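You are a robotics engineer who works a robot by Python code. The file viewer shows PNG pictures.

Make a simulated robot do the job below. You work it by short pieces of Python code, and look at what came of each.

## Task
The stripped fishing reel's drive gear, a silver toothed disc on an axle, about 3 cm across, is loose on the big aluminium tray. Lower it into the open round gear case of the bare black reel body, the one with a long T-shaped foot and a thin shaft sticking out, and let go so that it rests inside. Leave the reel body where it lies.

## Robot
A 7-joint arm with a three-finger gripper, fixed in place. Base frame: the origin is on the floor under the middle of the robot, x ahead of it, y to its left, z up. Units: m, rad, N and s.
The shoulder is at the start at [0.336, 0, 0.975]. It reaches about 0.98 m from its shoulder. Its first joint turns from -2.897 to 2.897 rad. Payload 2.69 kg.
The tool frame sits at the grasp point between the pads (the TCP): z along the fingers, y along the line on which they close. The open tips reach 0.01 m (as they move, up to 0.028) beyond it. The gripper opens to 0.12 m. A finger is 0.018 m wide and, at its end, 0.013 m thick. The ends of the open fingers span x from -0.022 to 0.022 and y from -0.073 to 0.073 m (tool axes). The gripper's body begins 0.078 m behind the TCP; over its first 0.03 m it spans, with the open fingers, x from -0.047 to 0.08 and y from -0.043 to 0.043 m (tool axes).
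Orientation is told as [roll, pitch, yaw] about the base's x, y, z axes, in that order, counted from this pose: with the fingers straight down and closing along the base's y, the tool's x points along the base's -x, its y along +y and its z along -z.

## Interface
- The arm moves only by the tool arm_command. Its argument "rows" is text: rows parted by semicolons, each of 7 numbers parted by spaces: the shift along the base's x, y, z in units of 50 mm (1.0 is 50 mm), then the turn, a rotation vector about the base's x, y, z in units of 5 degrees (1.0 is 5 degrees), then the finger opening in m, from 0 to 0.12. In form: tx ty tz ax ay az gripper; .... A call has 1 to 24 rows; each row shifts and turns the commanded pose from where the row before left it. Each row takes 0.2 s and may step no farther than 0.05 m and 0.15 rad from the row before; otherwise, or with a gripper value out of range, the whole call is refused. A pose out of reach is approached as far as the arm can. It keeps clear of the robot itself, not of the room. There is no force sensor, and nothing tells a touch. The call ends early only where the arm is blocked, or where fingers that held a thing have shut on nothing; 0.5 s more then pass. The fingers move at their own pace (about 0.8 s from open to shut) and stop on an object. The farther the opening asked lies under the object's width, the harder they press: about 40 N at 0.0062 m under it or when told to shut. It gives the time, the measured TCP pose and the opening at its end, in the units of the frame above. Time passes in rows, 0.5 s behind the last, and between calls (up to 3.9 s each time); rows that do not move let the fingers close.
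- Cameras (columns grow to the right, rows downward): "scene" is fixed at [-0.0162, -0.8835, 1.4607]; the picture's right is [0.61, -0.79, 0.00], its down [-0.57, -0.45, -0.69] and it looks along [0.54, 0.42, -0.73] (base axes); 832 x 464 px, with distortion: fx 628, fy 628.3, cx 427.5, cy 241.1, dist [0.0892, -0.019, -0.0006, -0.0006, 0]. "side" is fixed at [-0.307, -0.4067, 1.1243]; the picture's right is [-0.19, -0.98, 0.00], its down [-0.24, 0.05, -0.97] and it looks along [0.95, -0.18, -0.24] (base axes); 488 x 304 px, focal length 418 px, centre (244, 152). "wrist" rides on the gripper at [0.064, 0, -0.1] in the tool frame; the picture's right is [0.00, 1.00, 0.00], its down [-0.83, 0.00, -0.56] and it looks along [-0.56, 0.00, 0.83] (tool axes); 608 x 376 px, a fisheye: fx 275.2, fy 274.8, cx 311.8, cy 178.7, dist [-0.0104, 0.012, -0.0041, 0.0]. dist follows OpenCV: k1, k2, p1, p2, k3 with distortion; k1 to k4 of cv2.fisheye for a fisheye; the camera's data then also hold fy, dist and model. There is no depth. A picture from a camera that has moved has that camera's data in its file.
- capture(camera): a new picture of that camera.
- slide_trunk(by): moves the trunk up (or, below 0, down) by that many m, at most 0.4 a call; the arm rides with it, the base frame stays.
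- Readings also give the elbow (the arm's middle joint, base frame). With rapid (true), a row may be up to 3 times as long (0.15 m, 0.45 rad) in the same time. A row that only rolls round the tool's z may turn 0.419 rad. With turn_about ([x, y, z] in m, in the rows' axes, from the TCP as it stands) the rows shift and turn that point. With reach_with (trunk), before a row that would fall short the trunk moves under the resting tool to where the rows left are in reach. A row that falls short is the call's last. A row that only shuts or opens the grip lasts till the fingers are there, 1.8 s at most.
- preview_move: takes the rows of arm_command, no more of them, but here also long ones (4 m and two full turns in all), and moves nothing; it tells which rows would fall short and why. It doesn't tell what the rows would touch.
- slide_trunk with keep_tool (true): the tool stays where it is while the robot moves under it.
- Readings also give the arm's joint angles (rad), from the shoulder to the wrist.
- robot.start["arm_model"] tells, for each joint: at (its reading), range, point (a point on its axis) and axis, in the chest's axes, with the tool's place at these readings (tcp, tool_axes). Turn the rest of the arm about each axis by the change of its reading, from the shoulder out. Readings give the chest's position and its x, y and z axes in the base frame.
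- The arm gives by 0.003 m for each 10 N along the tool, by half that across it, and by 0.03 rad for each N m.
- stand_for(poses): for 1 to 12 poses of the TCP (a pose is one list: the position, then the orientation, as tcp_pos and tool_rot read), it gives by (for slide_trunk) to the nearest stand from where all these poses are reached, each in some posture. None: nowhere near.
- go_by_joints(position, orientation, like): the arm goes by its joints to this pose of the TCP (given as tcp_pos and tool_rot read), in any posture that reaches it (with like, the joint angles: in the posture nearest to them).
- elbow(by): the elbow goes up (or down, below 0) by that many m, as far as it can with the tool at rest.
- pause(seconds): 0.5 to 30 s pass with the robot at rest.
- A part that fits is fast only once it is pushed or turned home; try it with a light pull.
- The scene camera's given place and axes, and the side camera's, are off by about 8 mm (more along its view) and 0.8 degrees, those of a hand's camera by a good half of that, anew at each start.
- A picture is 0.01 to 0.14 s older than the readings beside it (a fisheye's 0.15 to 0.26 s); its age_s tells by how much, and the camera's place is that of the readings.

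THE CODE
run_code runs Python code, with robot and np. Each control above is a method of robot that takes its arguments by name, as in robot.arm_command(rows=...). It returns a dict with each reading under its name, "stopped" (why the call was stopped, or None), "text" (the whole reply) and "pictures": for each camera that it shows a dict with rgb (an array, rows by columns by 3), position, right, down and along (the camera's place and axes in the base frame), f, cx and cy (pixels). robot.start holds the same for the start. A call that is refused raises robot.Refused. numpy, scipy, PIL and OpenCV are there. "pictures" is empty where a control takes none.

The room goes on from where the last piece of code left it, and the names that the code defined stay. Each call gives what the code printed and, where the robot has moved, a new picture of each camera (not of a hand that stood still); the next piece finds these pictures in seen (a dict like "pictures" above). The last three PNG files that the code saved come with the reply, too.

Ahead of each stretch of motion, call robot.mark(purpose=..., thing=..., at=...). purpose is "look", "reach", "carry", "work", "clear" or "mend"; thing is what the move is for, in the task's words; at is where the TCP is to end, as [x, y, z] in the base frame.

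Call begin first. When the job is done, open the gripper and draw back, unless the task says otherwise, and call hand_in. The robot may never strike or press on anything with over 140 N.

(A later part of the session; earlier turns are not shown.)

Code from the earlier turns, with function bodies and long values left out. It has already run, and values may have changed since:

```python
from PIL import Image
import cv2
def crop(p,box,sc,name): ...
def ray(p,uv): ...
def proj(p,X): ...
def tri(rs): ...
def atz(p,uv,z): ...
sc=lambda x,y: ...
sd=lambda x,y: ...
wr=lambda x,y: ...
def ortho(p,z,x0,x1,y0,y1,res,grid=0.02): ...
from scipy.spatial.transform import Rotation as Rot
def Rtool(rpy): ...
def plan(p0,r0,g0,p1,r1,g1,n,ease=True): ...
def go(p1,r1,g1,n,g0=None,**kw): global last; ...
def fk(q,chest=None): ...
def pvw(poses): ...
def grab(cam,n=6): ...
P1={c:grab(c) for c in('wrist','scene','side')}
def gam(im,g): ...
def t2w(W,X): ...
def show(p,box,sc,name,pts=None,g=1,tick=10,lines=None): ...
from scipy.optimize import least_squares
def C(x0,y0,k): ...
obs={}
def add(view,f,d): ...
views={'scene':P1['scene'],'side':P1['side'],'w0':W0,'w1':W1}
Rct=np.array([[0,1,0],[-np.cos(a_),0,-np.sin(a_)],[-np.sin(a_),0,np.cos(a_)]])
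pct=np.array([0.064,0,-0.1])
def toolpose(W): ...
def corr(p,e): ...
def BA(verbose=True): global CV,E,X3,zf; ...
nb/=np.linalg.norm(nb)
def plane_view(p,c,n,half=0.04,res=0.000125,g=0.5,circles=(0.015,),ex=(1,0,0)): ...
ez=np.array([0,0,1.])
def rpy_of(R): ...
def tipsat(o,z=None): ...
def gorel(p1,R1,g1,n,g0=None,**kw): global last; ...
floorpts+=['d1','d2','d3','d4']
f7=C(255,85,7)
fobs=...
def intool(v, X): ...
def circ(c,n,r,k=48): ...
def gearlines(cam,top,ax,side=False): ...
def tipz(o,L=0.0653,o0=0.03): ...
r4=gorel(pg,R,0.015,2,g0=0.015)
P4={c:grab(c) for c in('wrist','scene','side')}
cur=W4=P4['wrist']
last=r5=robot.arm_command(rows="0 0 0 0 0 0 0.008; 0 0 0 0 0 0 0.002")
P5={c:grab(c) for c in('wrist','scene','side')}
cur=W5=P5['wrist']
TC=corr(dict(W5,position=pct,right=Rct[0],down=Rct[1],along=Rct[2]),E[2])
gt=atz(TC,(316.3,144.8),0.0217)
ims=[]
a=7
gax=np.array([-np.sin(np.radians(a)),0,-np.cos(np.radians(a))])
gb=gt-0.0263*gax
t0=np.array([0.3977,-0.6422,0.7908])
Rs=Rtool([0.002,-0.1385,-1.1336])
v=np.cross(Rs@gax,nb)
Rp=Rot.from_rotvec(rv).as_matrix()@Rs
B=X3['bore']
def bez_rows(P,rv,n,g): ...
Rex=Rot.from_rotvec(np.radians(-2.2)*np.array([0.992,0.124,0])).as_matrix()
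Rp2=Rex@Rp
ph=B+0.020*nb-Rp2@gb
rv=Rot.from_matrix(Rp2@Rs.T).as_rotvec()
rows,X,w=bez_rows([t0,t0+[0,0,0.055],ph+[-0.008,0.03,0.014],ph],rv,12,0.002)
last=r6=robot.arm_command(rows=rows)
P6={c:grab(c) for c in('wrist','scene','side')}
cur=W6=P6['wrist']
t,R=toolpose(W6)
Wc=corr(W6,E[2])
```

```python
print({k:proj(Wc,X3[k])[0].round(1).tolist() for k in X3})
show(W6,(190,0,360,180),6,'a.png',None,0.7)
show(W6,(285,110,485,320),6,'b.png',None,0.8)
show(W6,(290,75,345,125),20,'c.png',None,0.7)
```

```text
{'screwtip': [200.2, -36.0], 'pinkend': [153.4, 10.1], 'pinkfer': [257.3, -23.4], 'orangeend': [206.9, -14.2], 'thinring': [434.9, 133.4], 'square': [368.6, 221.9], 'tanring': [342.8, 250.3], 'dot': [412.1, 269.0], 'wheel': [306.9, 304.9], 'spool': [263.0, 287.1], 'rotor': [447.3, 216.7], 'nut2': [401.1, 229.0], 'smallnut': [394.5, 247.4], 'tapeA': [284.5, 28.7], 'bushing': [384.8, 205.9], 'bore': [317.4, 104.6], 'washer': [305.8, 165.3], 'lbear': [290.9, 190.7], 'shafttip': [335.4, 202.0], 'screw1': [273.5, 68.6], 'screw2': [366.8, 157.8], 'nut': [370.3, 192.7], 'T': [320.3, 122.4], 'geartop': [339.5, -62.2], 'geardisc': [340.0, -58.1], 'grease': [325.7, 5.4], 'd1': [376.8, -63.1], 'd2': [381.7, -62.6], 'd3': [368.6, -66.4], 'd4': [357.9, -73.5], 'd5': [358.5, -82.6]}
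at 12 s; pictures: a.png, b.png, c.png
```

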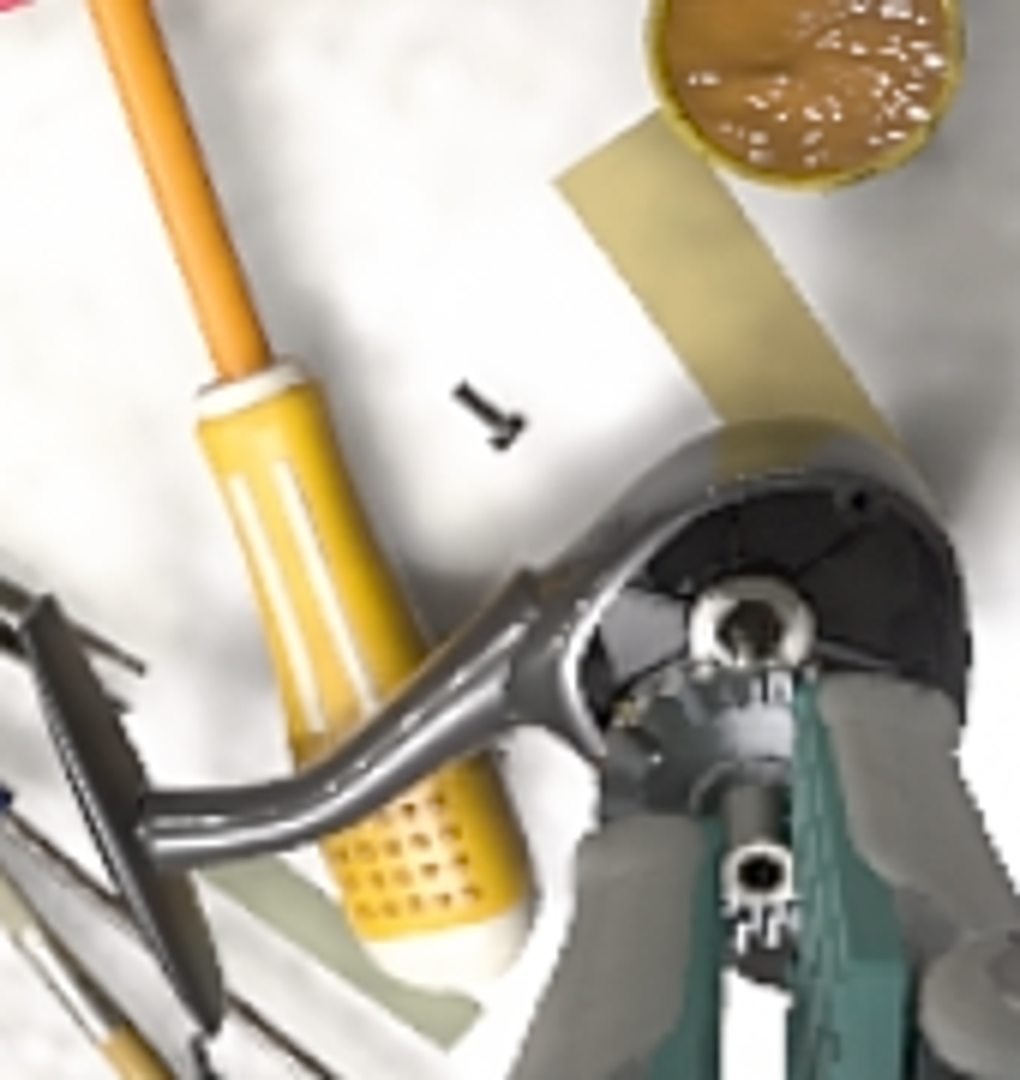

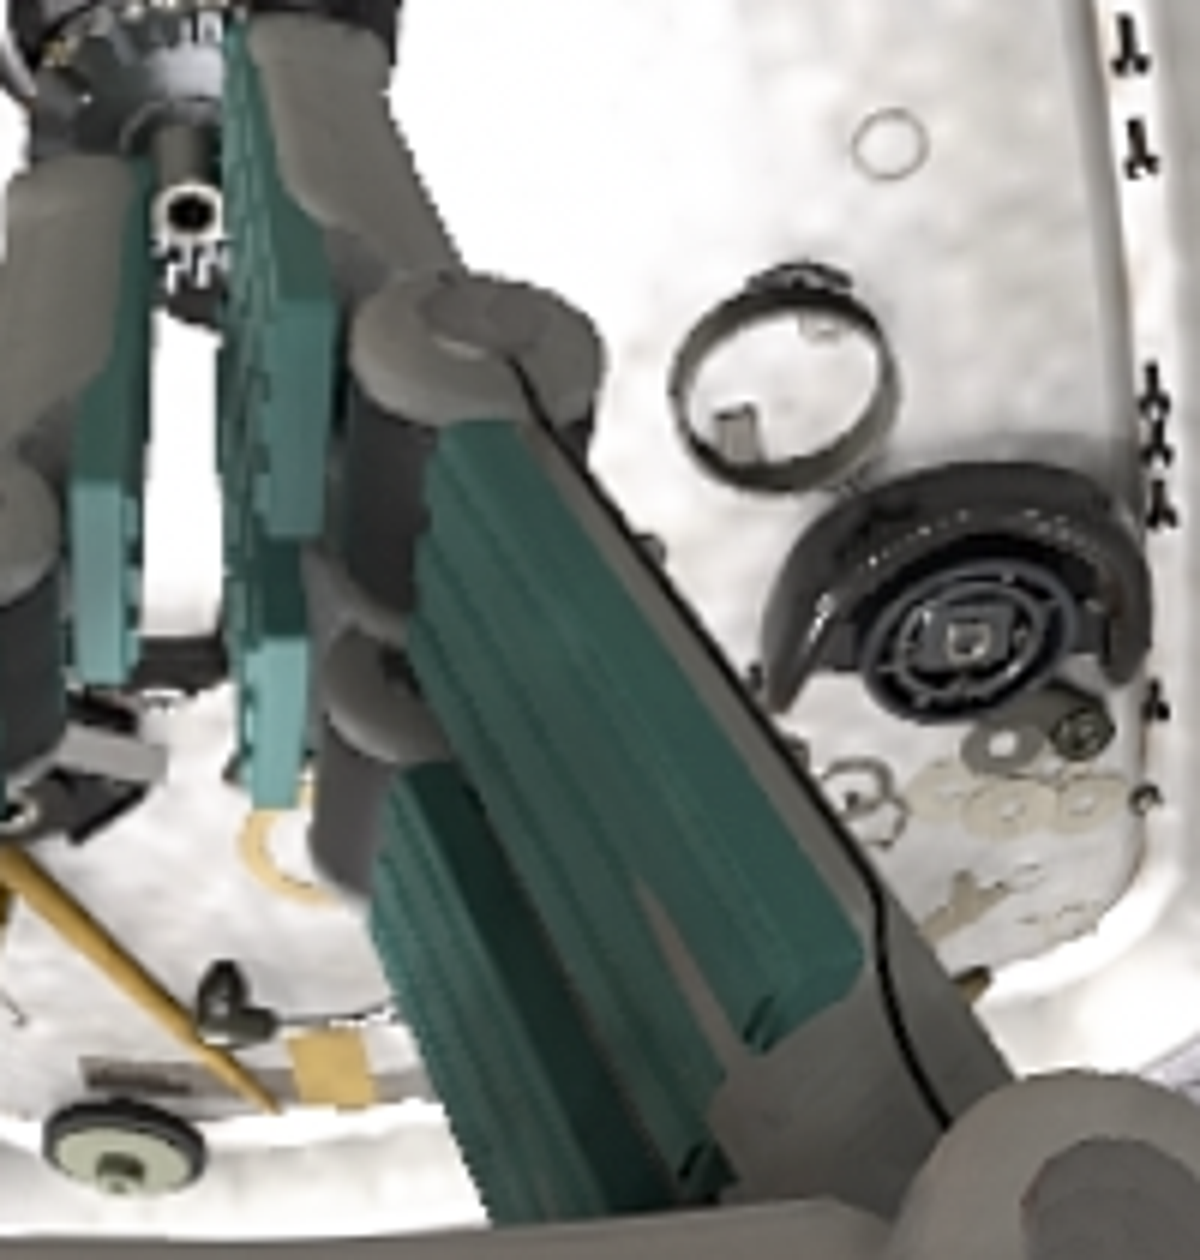

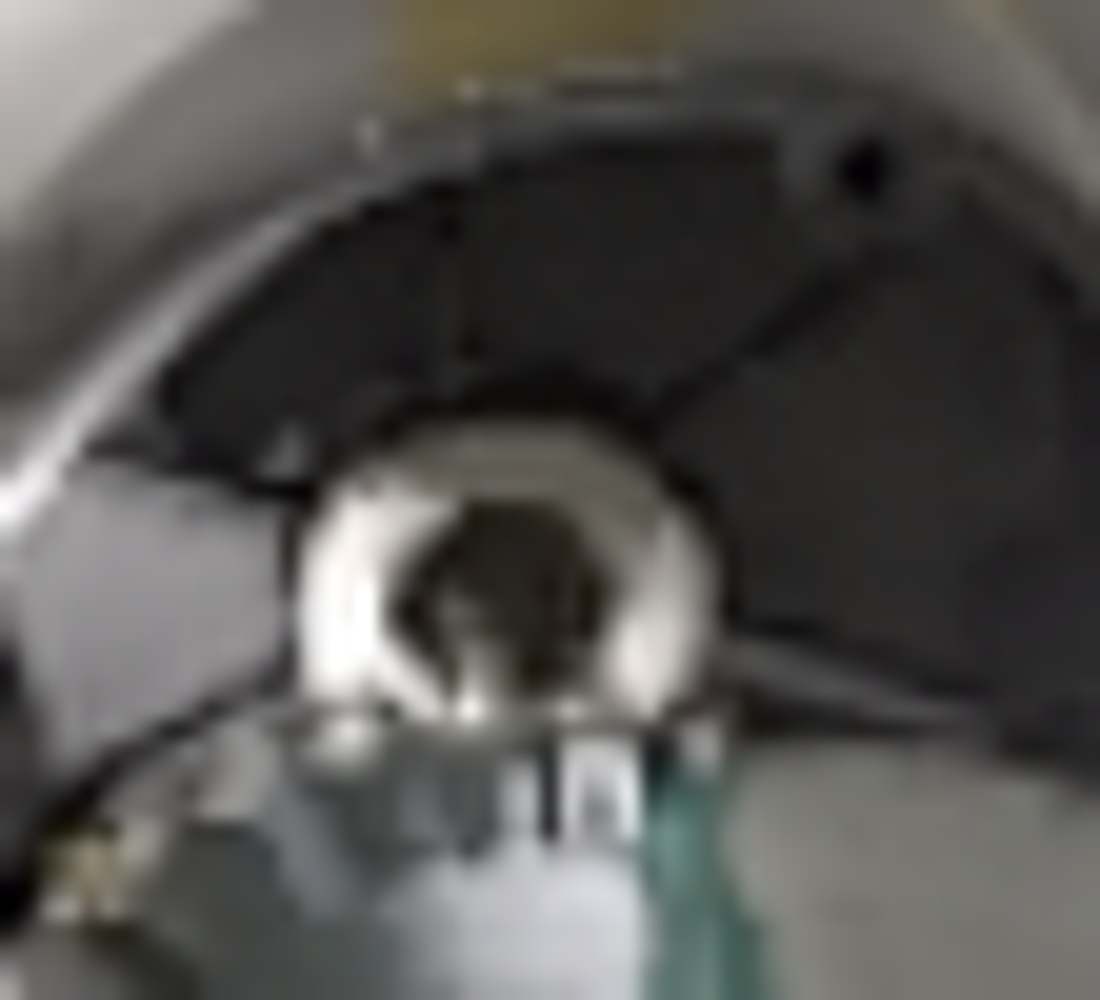

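```python
views['w6']=W6
add('w6',C(190,0,6),dict(tapeA=(551,181),screw1=(492,416),grease=(804,35)))
add('w6',C(285,110,6),dict(thinring=(890,145),rotor=(968,640),wheel=(120,1183)))
add('w6',C(290,75,20),dict(bore=(510,603),h1=(862,170)))
add('scene',C(530,340,10),dict(h1=(172,157)));add('w1',C(230,140,11),dict(h1=(770,302)))
for k in('rotor','wheel'): obs[k].pop('w6')
T2=tipsat(0.0305)
fobs=fobs[:6]+[('w2',T2[0],f7(229,355)),('w2',T2[2],f7(641,197)),('w2',T2[3],f7(632,417)),('w2',T2[4],f7(622,511)),('w2',T2[5],f7(610,697))]
T6=tipsat(0.0066);T1=tipsat(0.075)
f14=C(530,325,14);f9=C(460,230,9)
hobs=[('w6','scene',T6[4],f14(760,362)),('w6','scene',T6[5],f14(883,380)),('w1','scene',T1[4],f9(370,370)),('w1','scene',T1[5],f9(500,383))]
def BA2():
    global E,X3,CV,zf,HP
    names=[k for k in obs if len(obs[k])>1]
    wv=[v for v in views if v[0]=='w']
    X0=np.array([tri([ray(views[v],uv) for v,uv in obs[k].items()])[0] for k in names])
    n0=19+6*len(wv)
    def cams(x):
        cv={'scene':corr(views['scene'],x[0:6]),'side':corr(views['side'],x[6:12])};hp={}
        tc=corr(dict(W5,position=pct,right=Rct[0],down=Rct[1],along=Rct[2]),x[12:18]);cv['tool']=tc
        for i,v in enumerate(wv):
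            t,R=toolpose(views[v]);e=x[19+6*i:25+6*i];t=t+e[:3];R=Rot.from_rotvec(e[3:]).as_matrix()@R;hp[v]=(t,R)
            cv[v]=dict(views[v],position=t+R@tc['position'],right=R@tc['right'],down=R@tc['down'],along=R@tc['along'])
        return cv,hp
    def res(x,det=False):
        cv,hp=cams(x);X=x[n0:].reshape(-1,3);r=[];D={}
        for v in cv:
            idx=[i for i,k in enumerate(names) if v in obs[k]]
            if not idx: continue
            d=proj(cv[v],X[idx])-np.array([obs[names[i]][v] for i in idx])
            r+=list(d.ravel()/0.3)
            for i,dd in zip(idx,d): D[(names[i],v)]=dd
        for j,(v,Xt,uv) in enumerate(fobs):
            d=proj(cv['tool'],Xt)[0]-uv;r+=list(d/0.7);D[('f%d'%j,v)]=d
        for j,(v,c,Xt,uv) in enumerate(hobs):
            t,R=hp[v];d=proj(cv[c],t+R@Xt)[0]-uv;r+=list(d/0.35);D[('h%d'%j,v)]=d
        sg=np.array([.005,.005,.01,.008,.008,.008])
        r+=list(x[0:6]/sg)+list(x[6:12]/sg)+list(x[12:18]/(sg*.6))
        for i in range(len(wv)): r+=list(x[19+6*i:25+6*i]/np.array([.0006]*3+[.002]*3))
        r+=[(X[names.index(k)][2]-x[18])/0.0006 for k in floorpts if k in names]
        return D if det else np.array(r)
    x0=np.r_[np.zeros(18),0.735,np.zeros(n0-19),X0.ravel()]
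    o=least_squares(res,x0,loss='soft_l1',f_scale=2,x_scale=0.001)
    E=o.x[:18].reshape(3,6);X3=dict(zip(names,o.x[n0:].reshape(-1,3)));CV,HP=cams(o.x);zf=o.x[18]
    print('cost',o.cost);print(E.round(4));print('floor',zf.round(4));print(o.x[19:n0].reshape(-1,6).round(4))
    print({k:v.round(1).tolist() for k,v in res(o.x,True).items() if np.linalg.norm(v)>0.7 or k[0]=='bore' or k[0][0]=='h'})
BA2()
TC=CV['tool'];t,R=HP['w6'];B=X3['bore']
print({k:X3[k].round(4) for k in('bore','h1','T','shafttip','geartop')})
t3,R3=HP['w3'];print('gear top in tool at w3',R3.T@(X3['geartop']-t3))
print('bore in tool',R.T@(B-t))
for zt in(0.021,0.022,0.023):
    gt=atz(TC,(316.25,144.9),zt);gb=gt-0.0263*gax;d=t+R@gb-B;h=d@nb
    print(zt,gt.round(4),'height',h.round(4),'lateral (tool axes)',(R.T@(d-h*nb)).round(4))
gt=atz(TC,(316.25,144.9),0.022)
Image.fromarray(np.hstack([show(P6['side'],(315,205,350,240),22,None,None,0.8,lines=l) for l in(None,gearlines(CV['side'],t+R@gt,R@gax,1))])).save('b.png')
Image.fromarray(np.hstack([show(P6['scene'],(545,335,595,380),16,None,None,0.6,lines=l) for l in (None,gearlines(CV['scene'],t+R@gt,R@gax,1)+[(proj(CV['scene'],[B,B+0.02*nb]),(0,255,0))])])).save('c.png')
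show(W6,(283,90,348,170),12,'a.png',None,0.6,lines=gearlines(TC,gt,gax)+[(proj(CV['w6'],[B,B+0.02*nb]),(0,255,0))])
```

```text
cost 121.93841309513508
[[-0.0049 -0.0041  0.0149 -0.0057 -0.0085  0.0048]
 [ 0.0041  0.0002 -0.0032 -0.0056  0.0016 -0.0084]
 [-0.0016 -0.0032 -0.0063 -0.0032 -0.0033 -0.0027]]
floor 0.7428
[[-0.0001 -0.0003  0.0003 -0.0015  0.0006 -0.001 ]
 [-0.     -0.0009 -0.001  -0.0009 -0.0009 -0.0003]
 [-0.      0.0006  0.0004 -0.001  -0.0004  0.0005]
 [-0.0005 -0.0002  0.0007 -0.0013 -0.0003 -0.0001]
 [ 0.0007  0.0007 -0.0005  0.0027 -0.0006 -0.0002]]
{('pinkfer', 'scene'): [-0.6, 0.8], ('tapeA', 'scene'): [1.1, 0.1], ('bore', 'scene'): [0.1, 0.0], ('h1', 'scene'): [-0.2, -0.1], ('grease', 'side'): [-0.1, 0.7], ('screwtip', 'w0'): [0.6, -0.5], ('orangeend', 'w0'): [-0.7, 0.7], ('bore', 'w1'): [0.3, 0.0], ('h1', 'w1'): [0.1, -0.3], ('bore', 'w2'): [-0.2, 0.3], ('bore', 'w3'): [-0.1, -0.2], ('bore', 'w6'): [0.1, -0.1], ('h1', 'w6'): [-0.5, 0.2], ('f0', 'w0'): [0.7, 0.5], ('f1', 'w0'): [0.5, 0.9], ('h0', 'w6'): [-6.9, -1.0], ('h2', 'w1'): [0.3, 0.0], ('h3', 'w1'): [0.3, -0.1]}
{'bore': array([ 0.4274, -0.7346,  0.7544]), 'h1': array([ 0.43  , -0.7139,  0.7638]), 'T': array([ 0.4341, -0.7435,  0.7582]), 'shafttip': array([ 0.4779, -0.8073,  0.7482]), 'geartop': array([ 0.3958, -0.6372,  0.7688])}
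gear top in tool at w3 [0.00702299 0.0004113  0.02083161]
bore in tool [ 0.01359346 -0.00020215  0.06561195]
0.021 [0.007  0.0001 0.021 ] height 0.0188 lateral (tool axes) [-0.0005  0.0005  0.0001]
0.022 [0.0065 0.0001 0.022 ] height 0.0179 lateral (tool axes) [-0.0011  0.0005  0.0002]
0.023 [0.0059 0.0002 0.023 ] height 0.017 lateral (tool axes) [-0.0018  0.0005  0.0003]
at 12 s; pictures: b.png, c.png, a.png
```

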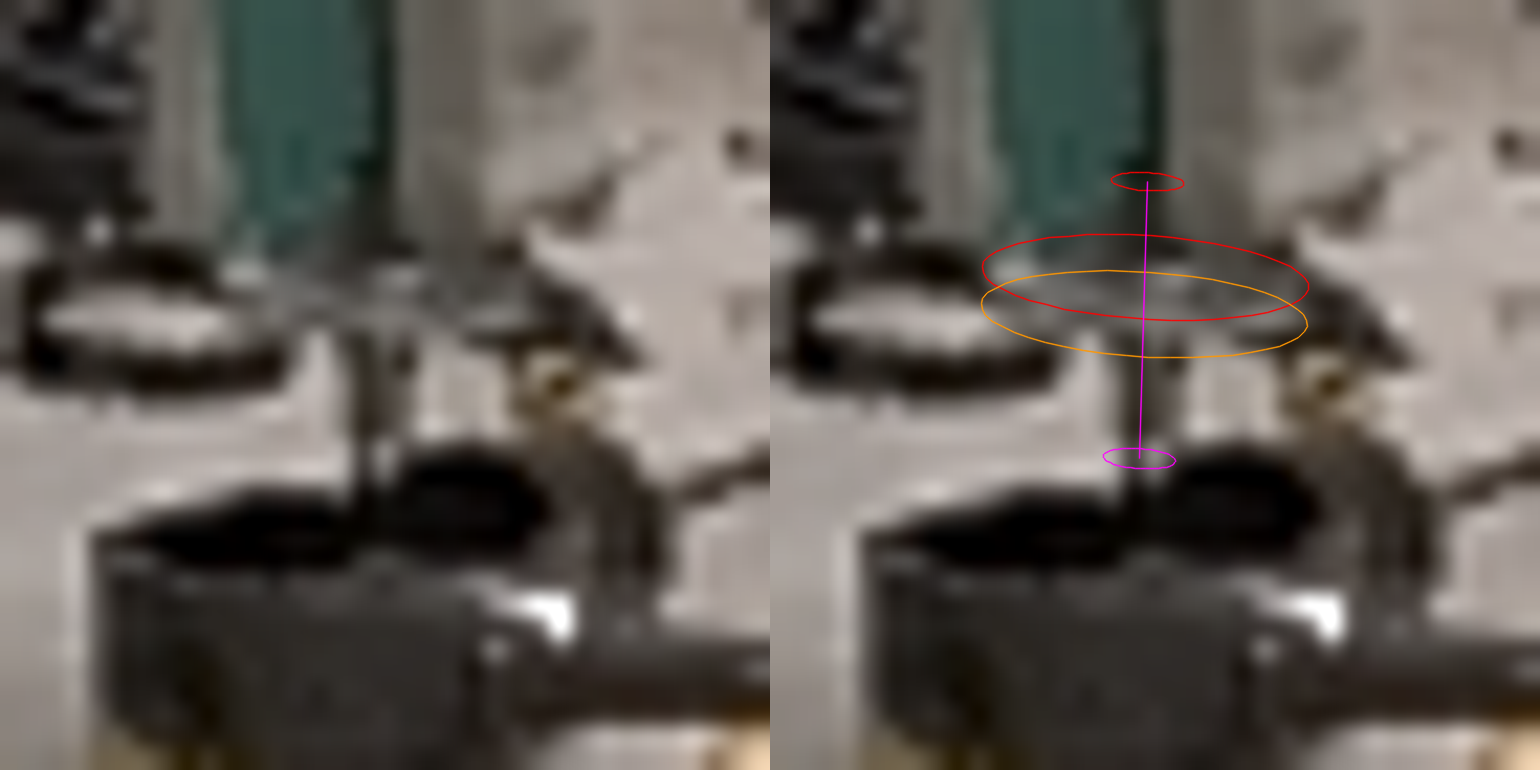

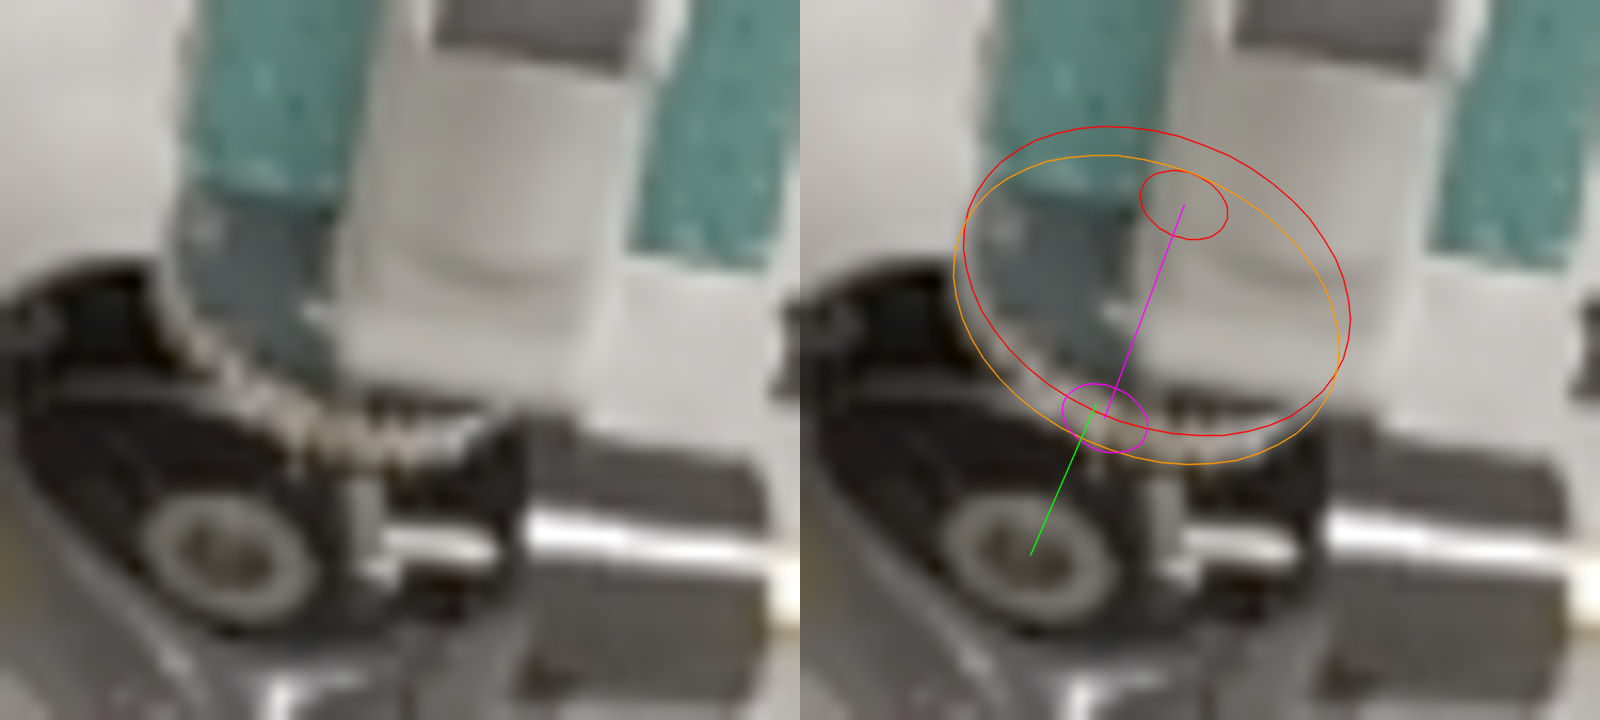

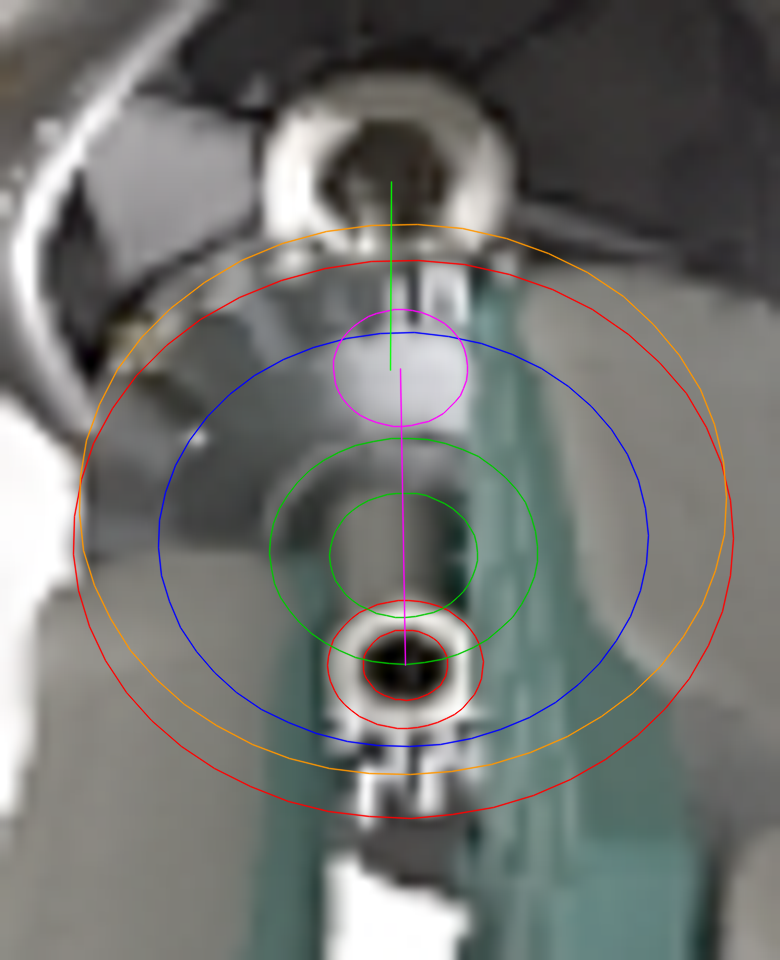

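```python
hobs=hobs[1:]+[('w6','scene',T6[2],C(545,335,16)(190,190))]
BA2()
TC=CV['tool'];t,R=HP['w6'];B=X3['bore']
print({k:X3[k].round(4) for k in('bore','h1','T','shafttip','geartop')})
t3,R3=HP['w3'];print('gear top in tool at w3',R3.T@(X3['geartop']-t3))
print('bore in tool',R.T@(B-t))
np.set_printoptions(linewidth=200,suppress=True)
g=lambda p:p['rgb'].astype(float).mean(2).round().astype(int)
print('cols 326..338');print(g(P6['side'])[219:228,326:339]);print(g(P1['side'])[219:228,326:339])
print('cols 283..295');print(g(P1['side'])[247:253,283:296]);print(g(P6['side'])[247:253,283:296]);print(g(P5['side'])[247:253,283:296])
print('start axle',proj(CV['side'],X3['geartop']-0.024*ez))
for zt in(0.021,0.022,0.023):
  for a in (4,7):
    gax=np.array([-np.sin(np.radians(a)),0,-np.cos(np.radians(a))])
    gt=atz(TC,(316.25,144.9),zt);gb=gt-0.0263*gax;d=t+R@gb-B;h=d@nb
    print(zt,a,gt.round(4),'height',h.round(4),'lateral',(R.T@(d-h*nb)).round(4),proj(CV['side'],t+R@(gt-0.021*gax)).round(2))
print('bore axis in side',proj(CV['side'],[B+0.02*nb,B+0.025*nb]))
```

```text
cost 87.55009071214874
[[-0.0046 -0.0043  0.0138 -0.0057 -0.0087  0.0052]
 [ 0.004   0.0001 -0.004  -0.0057  0.0018 -0.008 ]
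 [-0.0016 -0.0032 -0.0063 -0.0031 -0.0034 -0.0026]]
floor 0.7426
[[-0.0001 -0.0003  0.0003 -0.0014  0.0005 -0.0009]
 [-0.     -0.001  -0.001  -0.0008 -0.0009 -0.0003]
 [-0.0001  0.0006  0.0003 -0.0009 -0.0004  0.0004]
 [-0.0005 -0.0002  0.0007 -0.0012 -0.0003 -0.0002]
 [ 0.0007  0.0007 -0.0005  0.0023 -0.0006 -0.0001]]
{('pinkfer', 'scene'): [-0.5, 0.8], ('tapeA', 'scene'): [1.1, 0.1], ('bore', 'scene'): [0.1, 0.0], ('h1', 'scene'): [-0.2, -0.1], ('screwtip', 'w0'): [0.6, -0.5], ('orangeend', 'w0'): [-0.7, 0.7], ('bore', 'w1'): [0.3, 0.0], ('h1', 'w1'): [0.2, 0.1], ('bore', 'w2'): [-0.2, 0.2], ('bore', 'w3'): [-0.1, -0.2], ('bore', 'w6'): [0.1, -0.1], ('h1', 'w6'): [-0.1, 0.2], ('f0', 'w0'): [0.7, 0.5], ('f1', 'w0'): [0.5, 0.9], ('h0', 'w6'): [-0.6, 0.1], ('h2', 'w1'): [0.3, -0.1], ('h3', 'w6'): [-1.1, -0.6]}
{'bore': array([ 0.4274, -0.7348,  0.7542]), 'h1': array([ 0.4301, -0.714 ,  0.7636]), 'T': array([ 0.4341, -0.7437,  0.758 ]), 'shafttip': array([ 0.478 , -0.8075,  0.7479]), 'geartop': array([ 0.3958, -0.6372,  0.7687])}
gear top in tool at w3 [0.0069841  0.00041028 0.02089953]
bore in tool [ 0.01353389 -0.00021005  0.06580393]
cols 326..338
[[ 80  92  71  61  70  84  99  92  80  67  89 104  85]
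 [ 59  44  79 142  58  33  74  58 106 106  52  35  17]
 [ 13  13  91 167  89  31  48  30 134 141 143 113  42]
 [ 29  48 148 172 115  35  49  77 157 138 143 152  81]
 [146 174 163 161 109  32  45  80 155 139 142 154  64]
 [152 141 141 153 107  27  47  90 174 148 119 153 104]
 [148 150 154 158 154  51 114  57  51  31  22  41  48]
 [157 157 177 182 151  39  79  15   0   0   0   0   4]
 [ 35  33  39  43  65   6  14   3   7   7   2   2   0]]
[[119  53  58 145 131 133 137 145  86  36  20  56  30]
 [ 65  38  72 145 140 143 149 147 152 140  46  32  10]
 [ 12  13  87 152 143 143 148 143 150 148 151 154  51]
 [ 25  54 141 155 152 152 152 148 151 147 148 159  84]
 [130 170 162 148 144 143 145 144 149 146 152 165  69]
 [153 143 144 146 146 145 151 162 172 159 124 163 110]
 [149 151 154 154 155 145 173 116  44  34  22  40  53]
 [158 158 177 177 164  48  69  24   0   0   0   0   5]
 [ 42  36  41  43  96  14  12   6  14   8   4   3   0]]
cols 283..295
[[134 140 105  69 103 140 128 125  80  78  72  79  99]
 [115 104 102  91 110  48  52  78  96 129 119 115 118]
 [ 96  94  96  82  99  17  56  55 110 122 114 112 116]
 [127  97  94  74  86  15  51  46  91 116 117 115 116]
 [160 128 110 102 100  58  61  71  97 113 117 117 116]
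 [182 175 181 185 168 146 157 117  87  92 113 116 123]]
[[100  99 101 102  99 101 100 101 102 102  99  96  93]
 [ 98  96  99  98 100 101 101 104 101 100  96  98  96]
 [ 95  97  97  99  98  97  96 102 102 100 101  98 100]
 [ 98  92  93  94  94  94  95  97  94  96  97  96  95]
 [152 123 108  92  95  88  90  89  93  95  97  96  95]
 [180 172 175 175 151 117 112  92  86  90  93  95  98]]
[[ 99  97  91  72  58  80 112 123 133  76  72  72  85]
 [ 92  92  71  67  67  64  28  27  62  94 103 106 110]
 [ 87  86  67  63  59  53  22  17  62  95 106 101 106]
 [ 90  80  70  57  57  52  19  15  62  97 107 102 103]
 [149 113  88  68  67  42  43  22  72  98 103 104 104]
 [173 166 171 177 153 105 152  90  73  84  99 103 111]]
start axle [[288.97857382 249.3236083 ]]
0.021 4 [0.007  0.0001 0.021 ] height 0.0191 lateral [-0.0018  0.0005  0.0003] [[331.48 222.24]]
0.021 7 [0.007  0.0001 0.021 ] height 0.019 lateral [-0.0004  0.0005  0.0001] [[331.1  222.33]]
0.022 4 [0.0065 0.0001 0.022 ] height 0.0182 lateral [-0.0024  0.0005  0.0004] [[331.67 222.63]]
0.022 7 [0.0065 0.0001 0.022 ] height 0.0181 lateral [-0.001   0.0005  0.0002] [[331.3  222.73]]
0.023 4 [0.0059 0.0002 0.023 ] height 0.0173 lateral [-0.003   0.0005  0.0005] [[331.87 223.02]]
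0.023 7 [0.0059 0.0002 0.023 ] height 0.0172 lateral [-0.0017  0.0005  0.0003] [[331.49 223.12]]
bore axis in side [[331.10927493 224.4630438 ]
 [331.2543256  222.06915032]]
at 12 s; pictures: none, as the robot has not moved
```

```python
a=6.0;gax=np.array([-np.sin(np.radians(a)),0.006,-np.cos(np.radians(a))]);gax/=np.linalg.norm(gax)
gt=atz(TC,(316.25,144.9),0.0218);gb=gt-0.0263*gax
d=t+R@gb-B;print(d@nb,R.T@(d-(d@nb)*nb))
def shift(dp,n,g,rv=(0,0,0),g0=None):
    global last
    last=robot.arm_command(rows=plan([0,0,0],[0,0,0],g if g0 is None else g0,dp,Rot.from_rotvec(rv).as_euler('xyz'),g,n))
    print('shift',np.round(dp,4));print(last['text'],last['stopped']);return last
dp=B+0.002*nb-(t+R@gb)
robot.mark(purpose="carry",thing="the drive gear",at=[float(v) for v in np.array(r6['tcp_pos'])+dp-0.008*nb])
r7=shift(dp,5,0.002)
P7={c:grab(c) for c in('wrist','scene','side')}
cur=W7=P7['wrist']
show(W7,(190,0,460,200),5,'a.png',None,0.6)
show(P7['side'],(300,200,360,250),20,'b.png',None,0.6,lines=gearlines(CV['side'],t+dp+R@gt,R@gax,1))
show(P7['scene'],(530,335,610,405),14,'c.png',None,0.6,lines=gearlines(CV['scene'],t+dp+R@gt,R@gax,1))
```

```text
0.0182818633488304 [-0.0013648   0.00035015  0.00021276]
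shift [-0.0031  0.002  -0.0159]
time_s: 12.8
tcp_pos: [0.4363, -0.7403, 0.805]
tool_rot: [-0.112, -0.046, -1.138]
opening: 0.0067
joint angles: [1.278, 1.234, -0.494, 0.588, 0.387, 1.295, -0.389]
elbow: [0.4311, -0.3714, 1.0723]
joints allow a turn about the tool's z of: [3.491, -2.793]
trunk travel left (down, up): [-0.271, 0.315]
chest position: [0.3379, -0.0021, 0.9728]
chest axes: [[1.0, 0.0, -0.001], [0.0, 1.0, 0.0013], [0.001, -0.0013, 1.0]] None
at 13 s; pictures: scene, wrist, side, a.png, b.png, c.png
```

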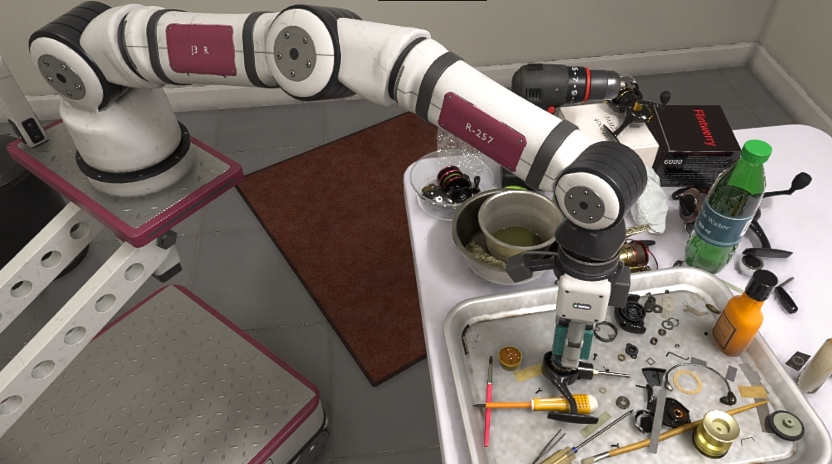

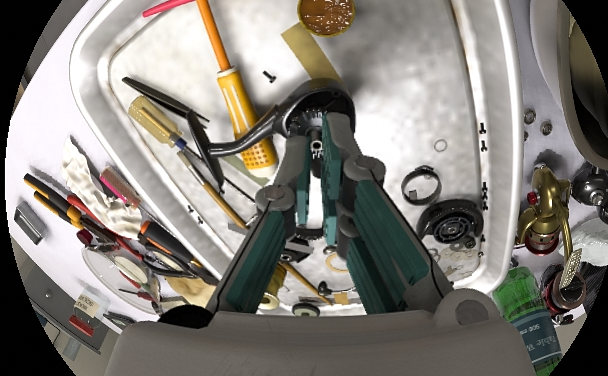

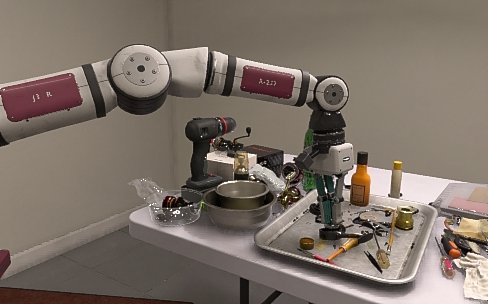

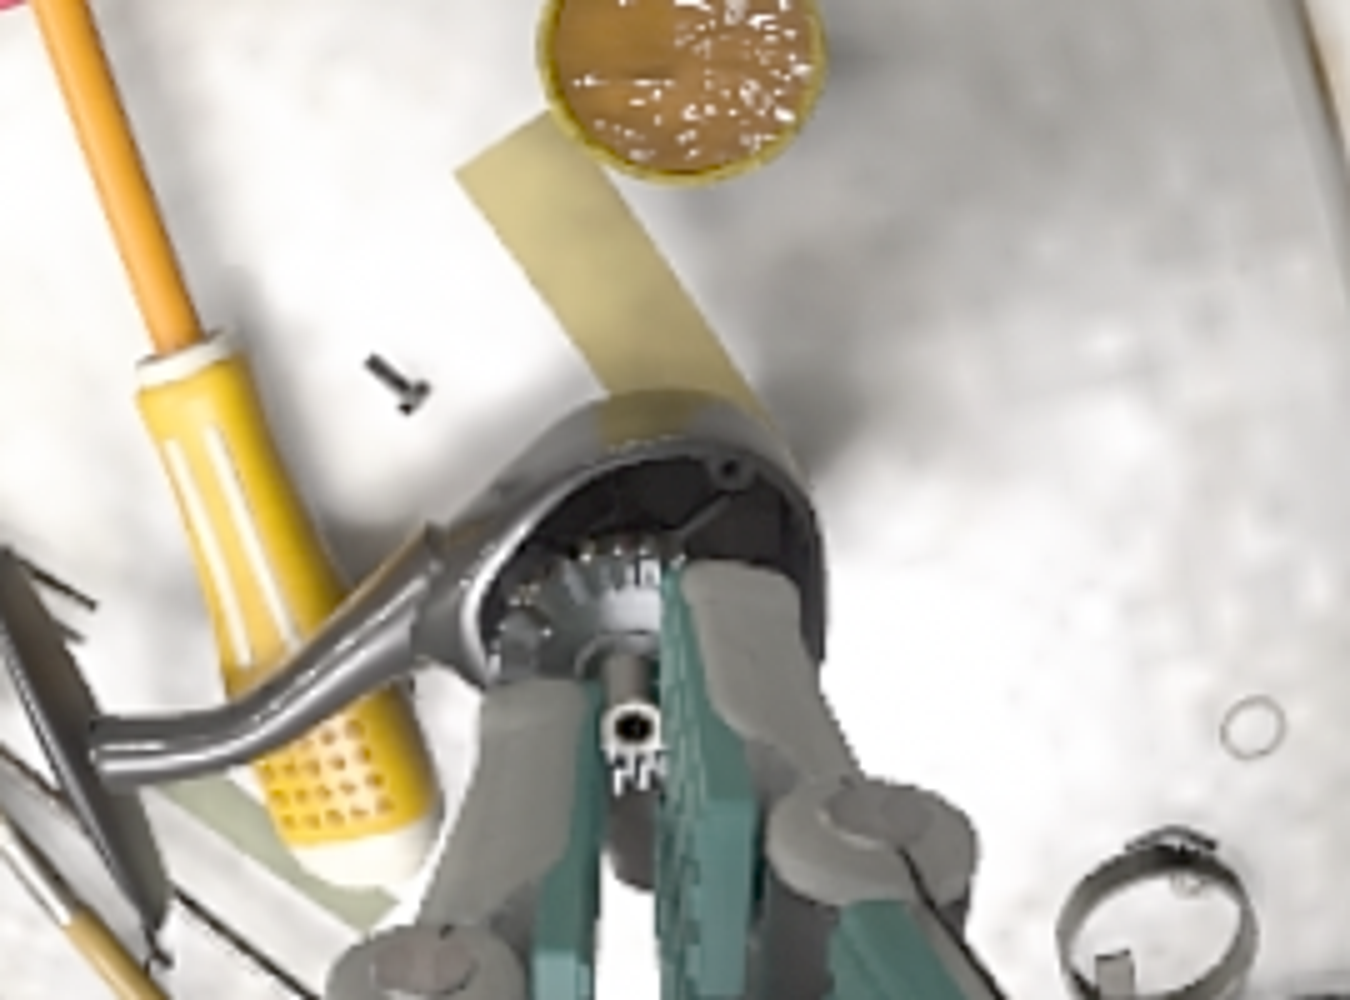

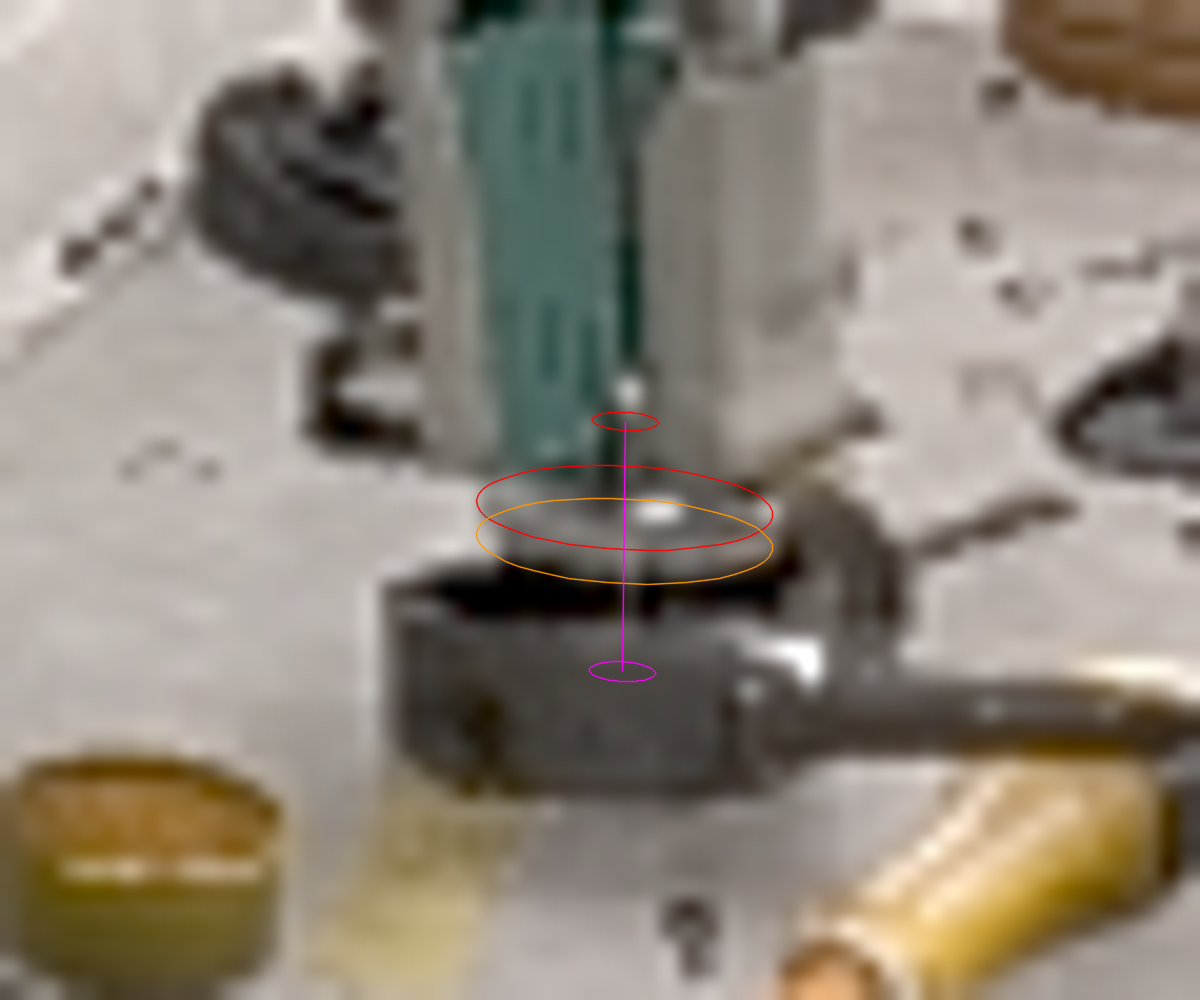

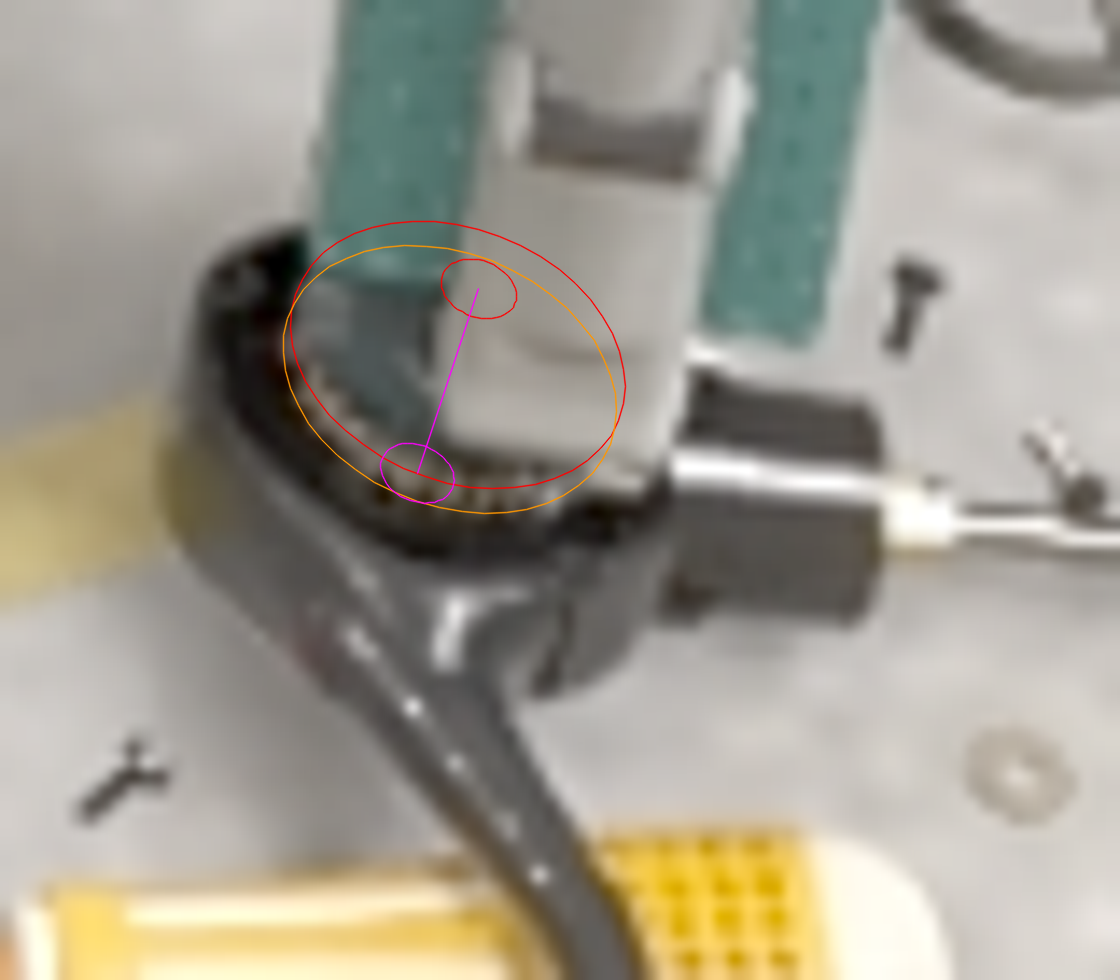

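```python
def camof(t,R): return dict(W6,position=t+R@TC['position'],right=R@TC['right'],down=R@TC['down'],along=R@TC['along'])
c6=CV['w6']
fa,fb=C(190,0,6),C(285,110,6)
marks={'tape':(fa(560,183),zf),'screw1':(fa(492,416),zf+.002),'ring':(fb(890,145),zf),'tin':(fa(690,150),0.7565),'green':(fa(450,1030),zf),'bigring':(fb(735,430),zf+.003),'s1':(fb(1128,45),zf+.002),'s2':(fb(1140,150),zf+.002),'tan':(fb(332,1068),zf),'wash':(fb(1002,745),zf+.001),'tweez':((134,73),zf+.002),'handle':((140,98),zf+.008)}
bmarks={'h1':(fa(860,500),0.7636),'leg':(fa(528,580),0.760),'foot':(fa(150,830),0.765),'footend':(fa(45,610),0.765)}
def gray(p): return cv2.cvtColor(p['rgb'],cv2.COLOR_RGB2GRAY).astype(np.float32)
def patch(cam,im,X,half,res=0.0002):
    tt=np.arange(-half,half+1)*res;A,Bm=np.meshgrid(tt,tt,indexing='ij')
    P=X+np.stack([A,Bm,0*A],-1);u=proj(cam,P.reshape(-1,3)).reshape(A.shape+(2,)).astype(np.float32)
    return cv2.remap(im,u[...,0],u[...,1],cv2.INTER_CUBIC)
def match(cam,im,X,h=25,srch=20):
    a=patch(c6,gray(W6),X,h);b=patch(cam,im,X,h+srch)
    m=cv2.matchTemplate(b,a,cv2.TM_CCOEFF_NORMED);i,j=np.unravel_index(m[1:-1,1:-1].argmax(),m[1:-1,1:-1].shape);i+=1;j+=1
    di=.5*(m[i-1,j]-m[i+1,j])/(m[i-1,j]-2*m[i,j]+m[i+1,j]);dj=.5*(m[i,j-1]-m[i,j+1])/(m[i,j-1]-2*m[i,j]+m[i,j+1])
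    return proj(cam,X+np.array([i+di-srch,j+dj-srch,0])*0.0002)[0],m[i,j]
def locate(W,t,R):
    im=gray(W);Xs={k:atz(c6,uv,z) for k,(uv,z) in marks.items()}
    for it in range(2):
        cam=camof(t,R);M={k:match(cam,im,X) for k,X in Xs.items()};ks=[k for k in M if M[k][1]>0.8]
        f=lambda x:np.r_[(proj(camof(t+x[:3],Rot.from_rotvec(x[3:]).as_matrix()@R),[Xs[k] for k in ks])-[M[k][0] for k in ks]).ravel()/0.15,x[3:]/0.005]
        o=least_squares(f,np.zeros(6),loss='soft_l1',x_scale=.001);t=t+o.x[:3];R=Rot.from_rotvec(o.x[3:]).as_matrix()@R
    print('n',len(ks),'rms px',(np.sqrt(np.mean(o.fun[:-3]**2))*.15).round(2))
    cam=camof(t,R)
    for k,(uv,z) in bmarks.items():
        X=atz(c6,uv,z);u,sc_=match(cam,im,X,h=20);print(' body',k,(u-proj(cam,X)[0]).round(2),round(float(sc_),2))
    d=t+R@gb-B;print('height',(d@nb).round(4),'lateral',(R.T@(d-(d@nb)*nb)).round(4),'tcp',t.round(4),rpy_of(R).round(4))
    return t,R
t6,R6=HP['w6'];print(t6,rpy_of(R6),t6+dp)
t7,R7=locate(W7,t6+dp,R6)
show(W7,(270,80,370,170),11,'a.png',None,0.55,lines=gearlines(TC,gt,gax)+[(proj(camof(t7,R7),circ(B,nb,0.0035)),(0,255,255))])
```

```text
[ 0.43866915 -0.74109571  0.8201515 ] [-0.11132479 -0.04695022 -1.13425336] [ 0.43554742 -0.73905889  0.80423811]
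n 11 rms px 0.13
 body h1 [ 0.16 -0.03] 0.97
 body leg [0.39 0.02] 0.99
 body foot [-0.05  0.17] 0.97
 body footend [ 1.03 -1.12] 0.91
height 0.004 lateral [-0.0015 -0.0004  0.0002] tcp [ 0.436  -0.7407  0.806 ] [-0.1094 -0.0474 -1.1341]
at 13 s; pictures: a.png
```

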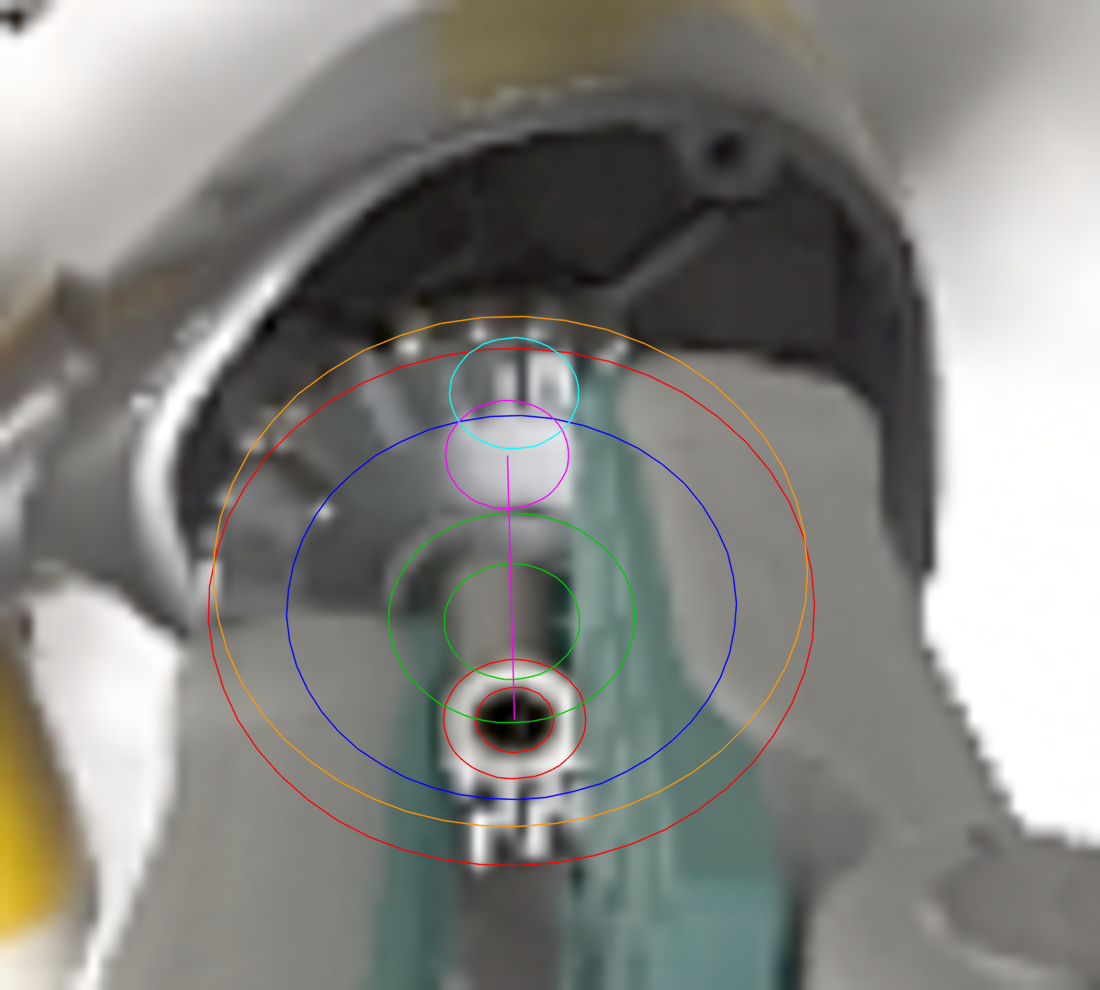

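```python
def tmatch(a,b,uv,guess,h=7,srch=3,k=8):
    def pt(im,c,hh):
        tt=np.arange(-hh*k,hh*k+1)/k;X,Y=np.meshgrid(tt+c[0],tt+c[1]);return cv2.remap(im,X.astype(np.float32),Y.astype(np.float32),cv2.INTER_CUBIC)
    m=cv2.matchTemplate(pt(gray(b),guess,h+srch),pt(gray(a),uv,h),cv2.TM_CCOEFF_NORMED);i,j=np.unravel_index(m.argmax(),m.shape)
    return np.array([j/k-srch,i/k-srch]),m[i,j]
def xcheck(P,t,R):
    for c in('scene','side'):
        for nm,Xt in (('thumbjoint',[0,-0.017,-0.016]),('thumbtip',[0.004,-0.012,0.016]),('led',[0,-0.043,-0.10])):
            u6=proj(CV[c],t6+R6@Xt)[0];u=proj(CV[c],t+R@Xt)[0]
            print(c,nm,tmatch(P6[c],P[c],u6,u,h=8 if c=='scene' else 5))
xcheck(P7,t7,R7)
```

```text
scene thumbjoint (array([-1.375,  0.375]), np.float32(0.9806063))
scene thumbtip (array([-1.375,  0.125]), np.float32(0.9841833))
scene led (array([-1.375,  0.625]), np.float32(0.9135193))
side thumbjoint (array([-0.5  ,  0.875]), np.float32(0.8768771))
side thumbtip (array([-0.125,  0.625]), np.float32(0.860589))
side led (array([-1.875,  1.25 ]), np.float32(0.75588787))
at 13 s; pictures: none, as the robot has not moved
```

```python
print('seen');_=locate(seen['wrist'],t7,R7)
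for i in range(2):
    w=robot.capture(camera='wrist')['pictures']['wrist'];print(w['age_s'],toolpose(w)[0]);_=locate(w,t7,R7)
xcheck({c:grab(c,2) for c in('scene','side')},t7,R7)
xcheck(seen,t7,R7)
```

```text
seen
n 11 rms px 0.11
 body h1 [ 0.17 -0.05] 0.97
 body leg [0.39 0.01] 0.99
 body foot [-0.03  0.19] 0.97
 body footend [ 1.05 -1.12] 0.91
height 0.0039 lateral [-0.0015 -0.0004  0.0002] tcp [ 0.436  -0.7407  0.806 ] [-0.1094 -0.0477 -1.134 ]
0.192 [ 0.43477461 -0.73935526  0.80446733]
n 11 rms px 0.11
 body h1 [0.14 0.01] 0.98
 body leg [0.4  0.04] 0.99
 body foot [-0.04  0.17] 0.97
 body footend [ 1.02 -1.1 ] 0.91
height 0.004 lateral [-0.0015 -0.0004  0.0002] tcp [ 0.436  -0.7408  0.8061] [-0.1092 -0.0467 -1.1341]
0.192 [ 0.43477461 -0.73935526  0.80446733]
n 11 rms px 0.11
 body h1 [0.2  0.01] 0.97
 body leg [0.39 0.04] 0.99
 body foot [-0.04  0.18] 0.97
 body footend [ 1.01 -1.1 ] 0.91
height 0.004 lateral [-0.0015 -0.0004  0.0002] tcp [ 0.436  -0.7408  0.8061] [-0.1093 -0.0469 -1.1341]
scene thumbjoint (array([-1.375,  0.375]), np.float32(0.97988194))
scene thumbtip (array([-1.375,  0.125]), np.float32(0.98400915))
scene led (array([-1.375,  0.625]), np.float32(0.9132941))
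side thumbjoint (array([-0.5  ,  0.875]), np.float32(0.8758633))
side thumbtip (array([-0.125,  0.625]), np.float32(0.86011815))
side led (array([-1.875,  1.25 ]), np.float32(0.75678164))
scene thumbjoint (array([-1.375,  0.375]), np.float32(0.9805446))
scene thumbtip (array([-1.375,  0.125]), np.float32(0.9840311))
scene led (array([-1.375,  0.625]), np.float32(0.9130437))
side thumbjoint (array([-0.5  ,  0.875]), np.float32(0.8765445))
side thumbtip (array([-0.125,  0.625]), np.float32(0.8610941))
side led (array([-1.875,  1.25 ]), np.float32(0.75403833))
at 13 s; pictures: none, as the robot has not moved
```

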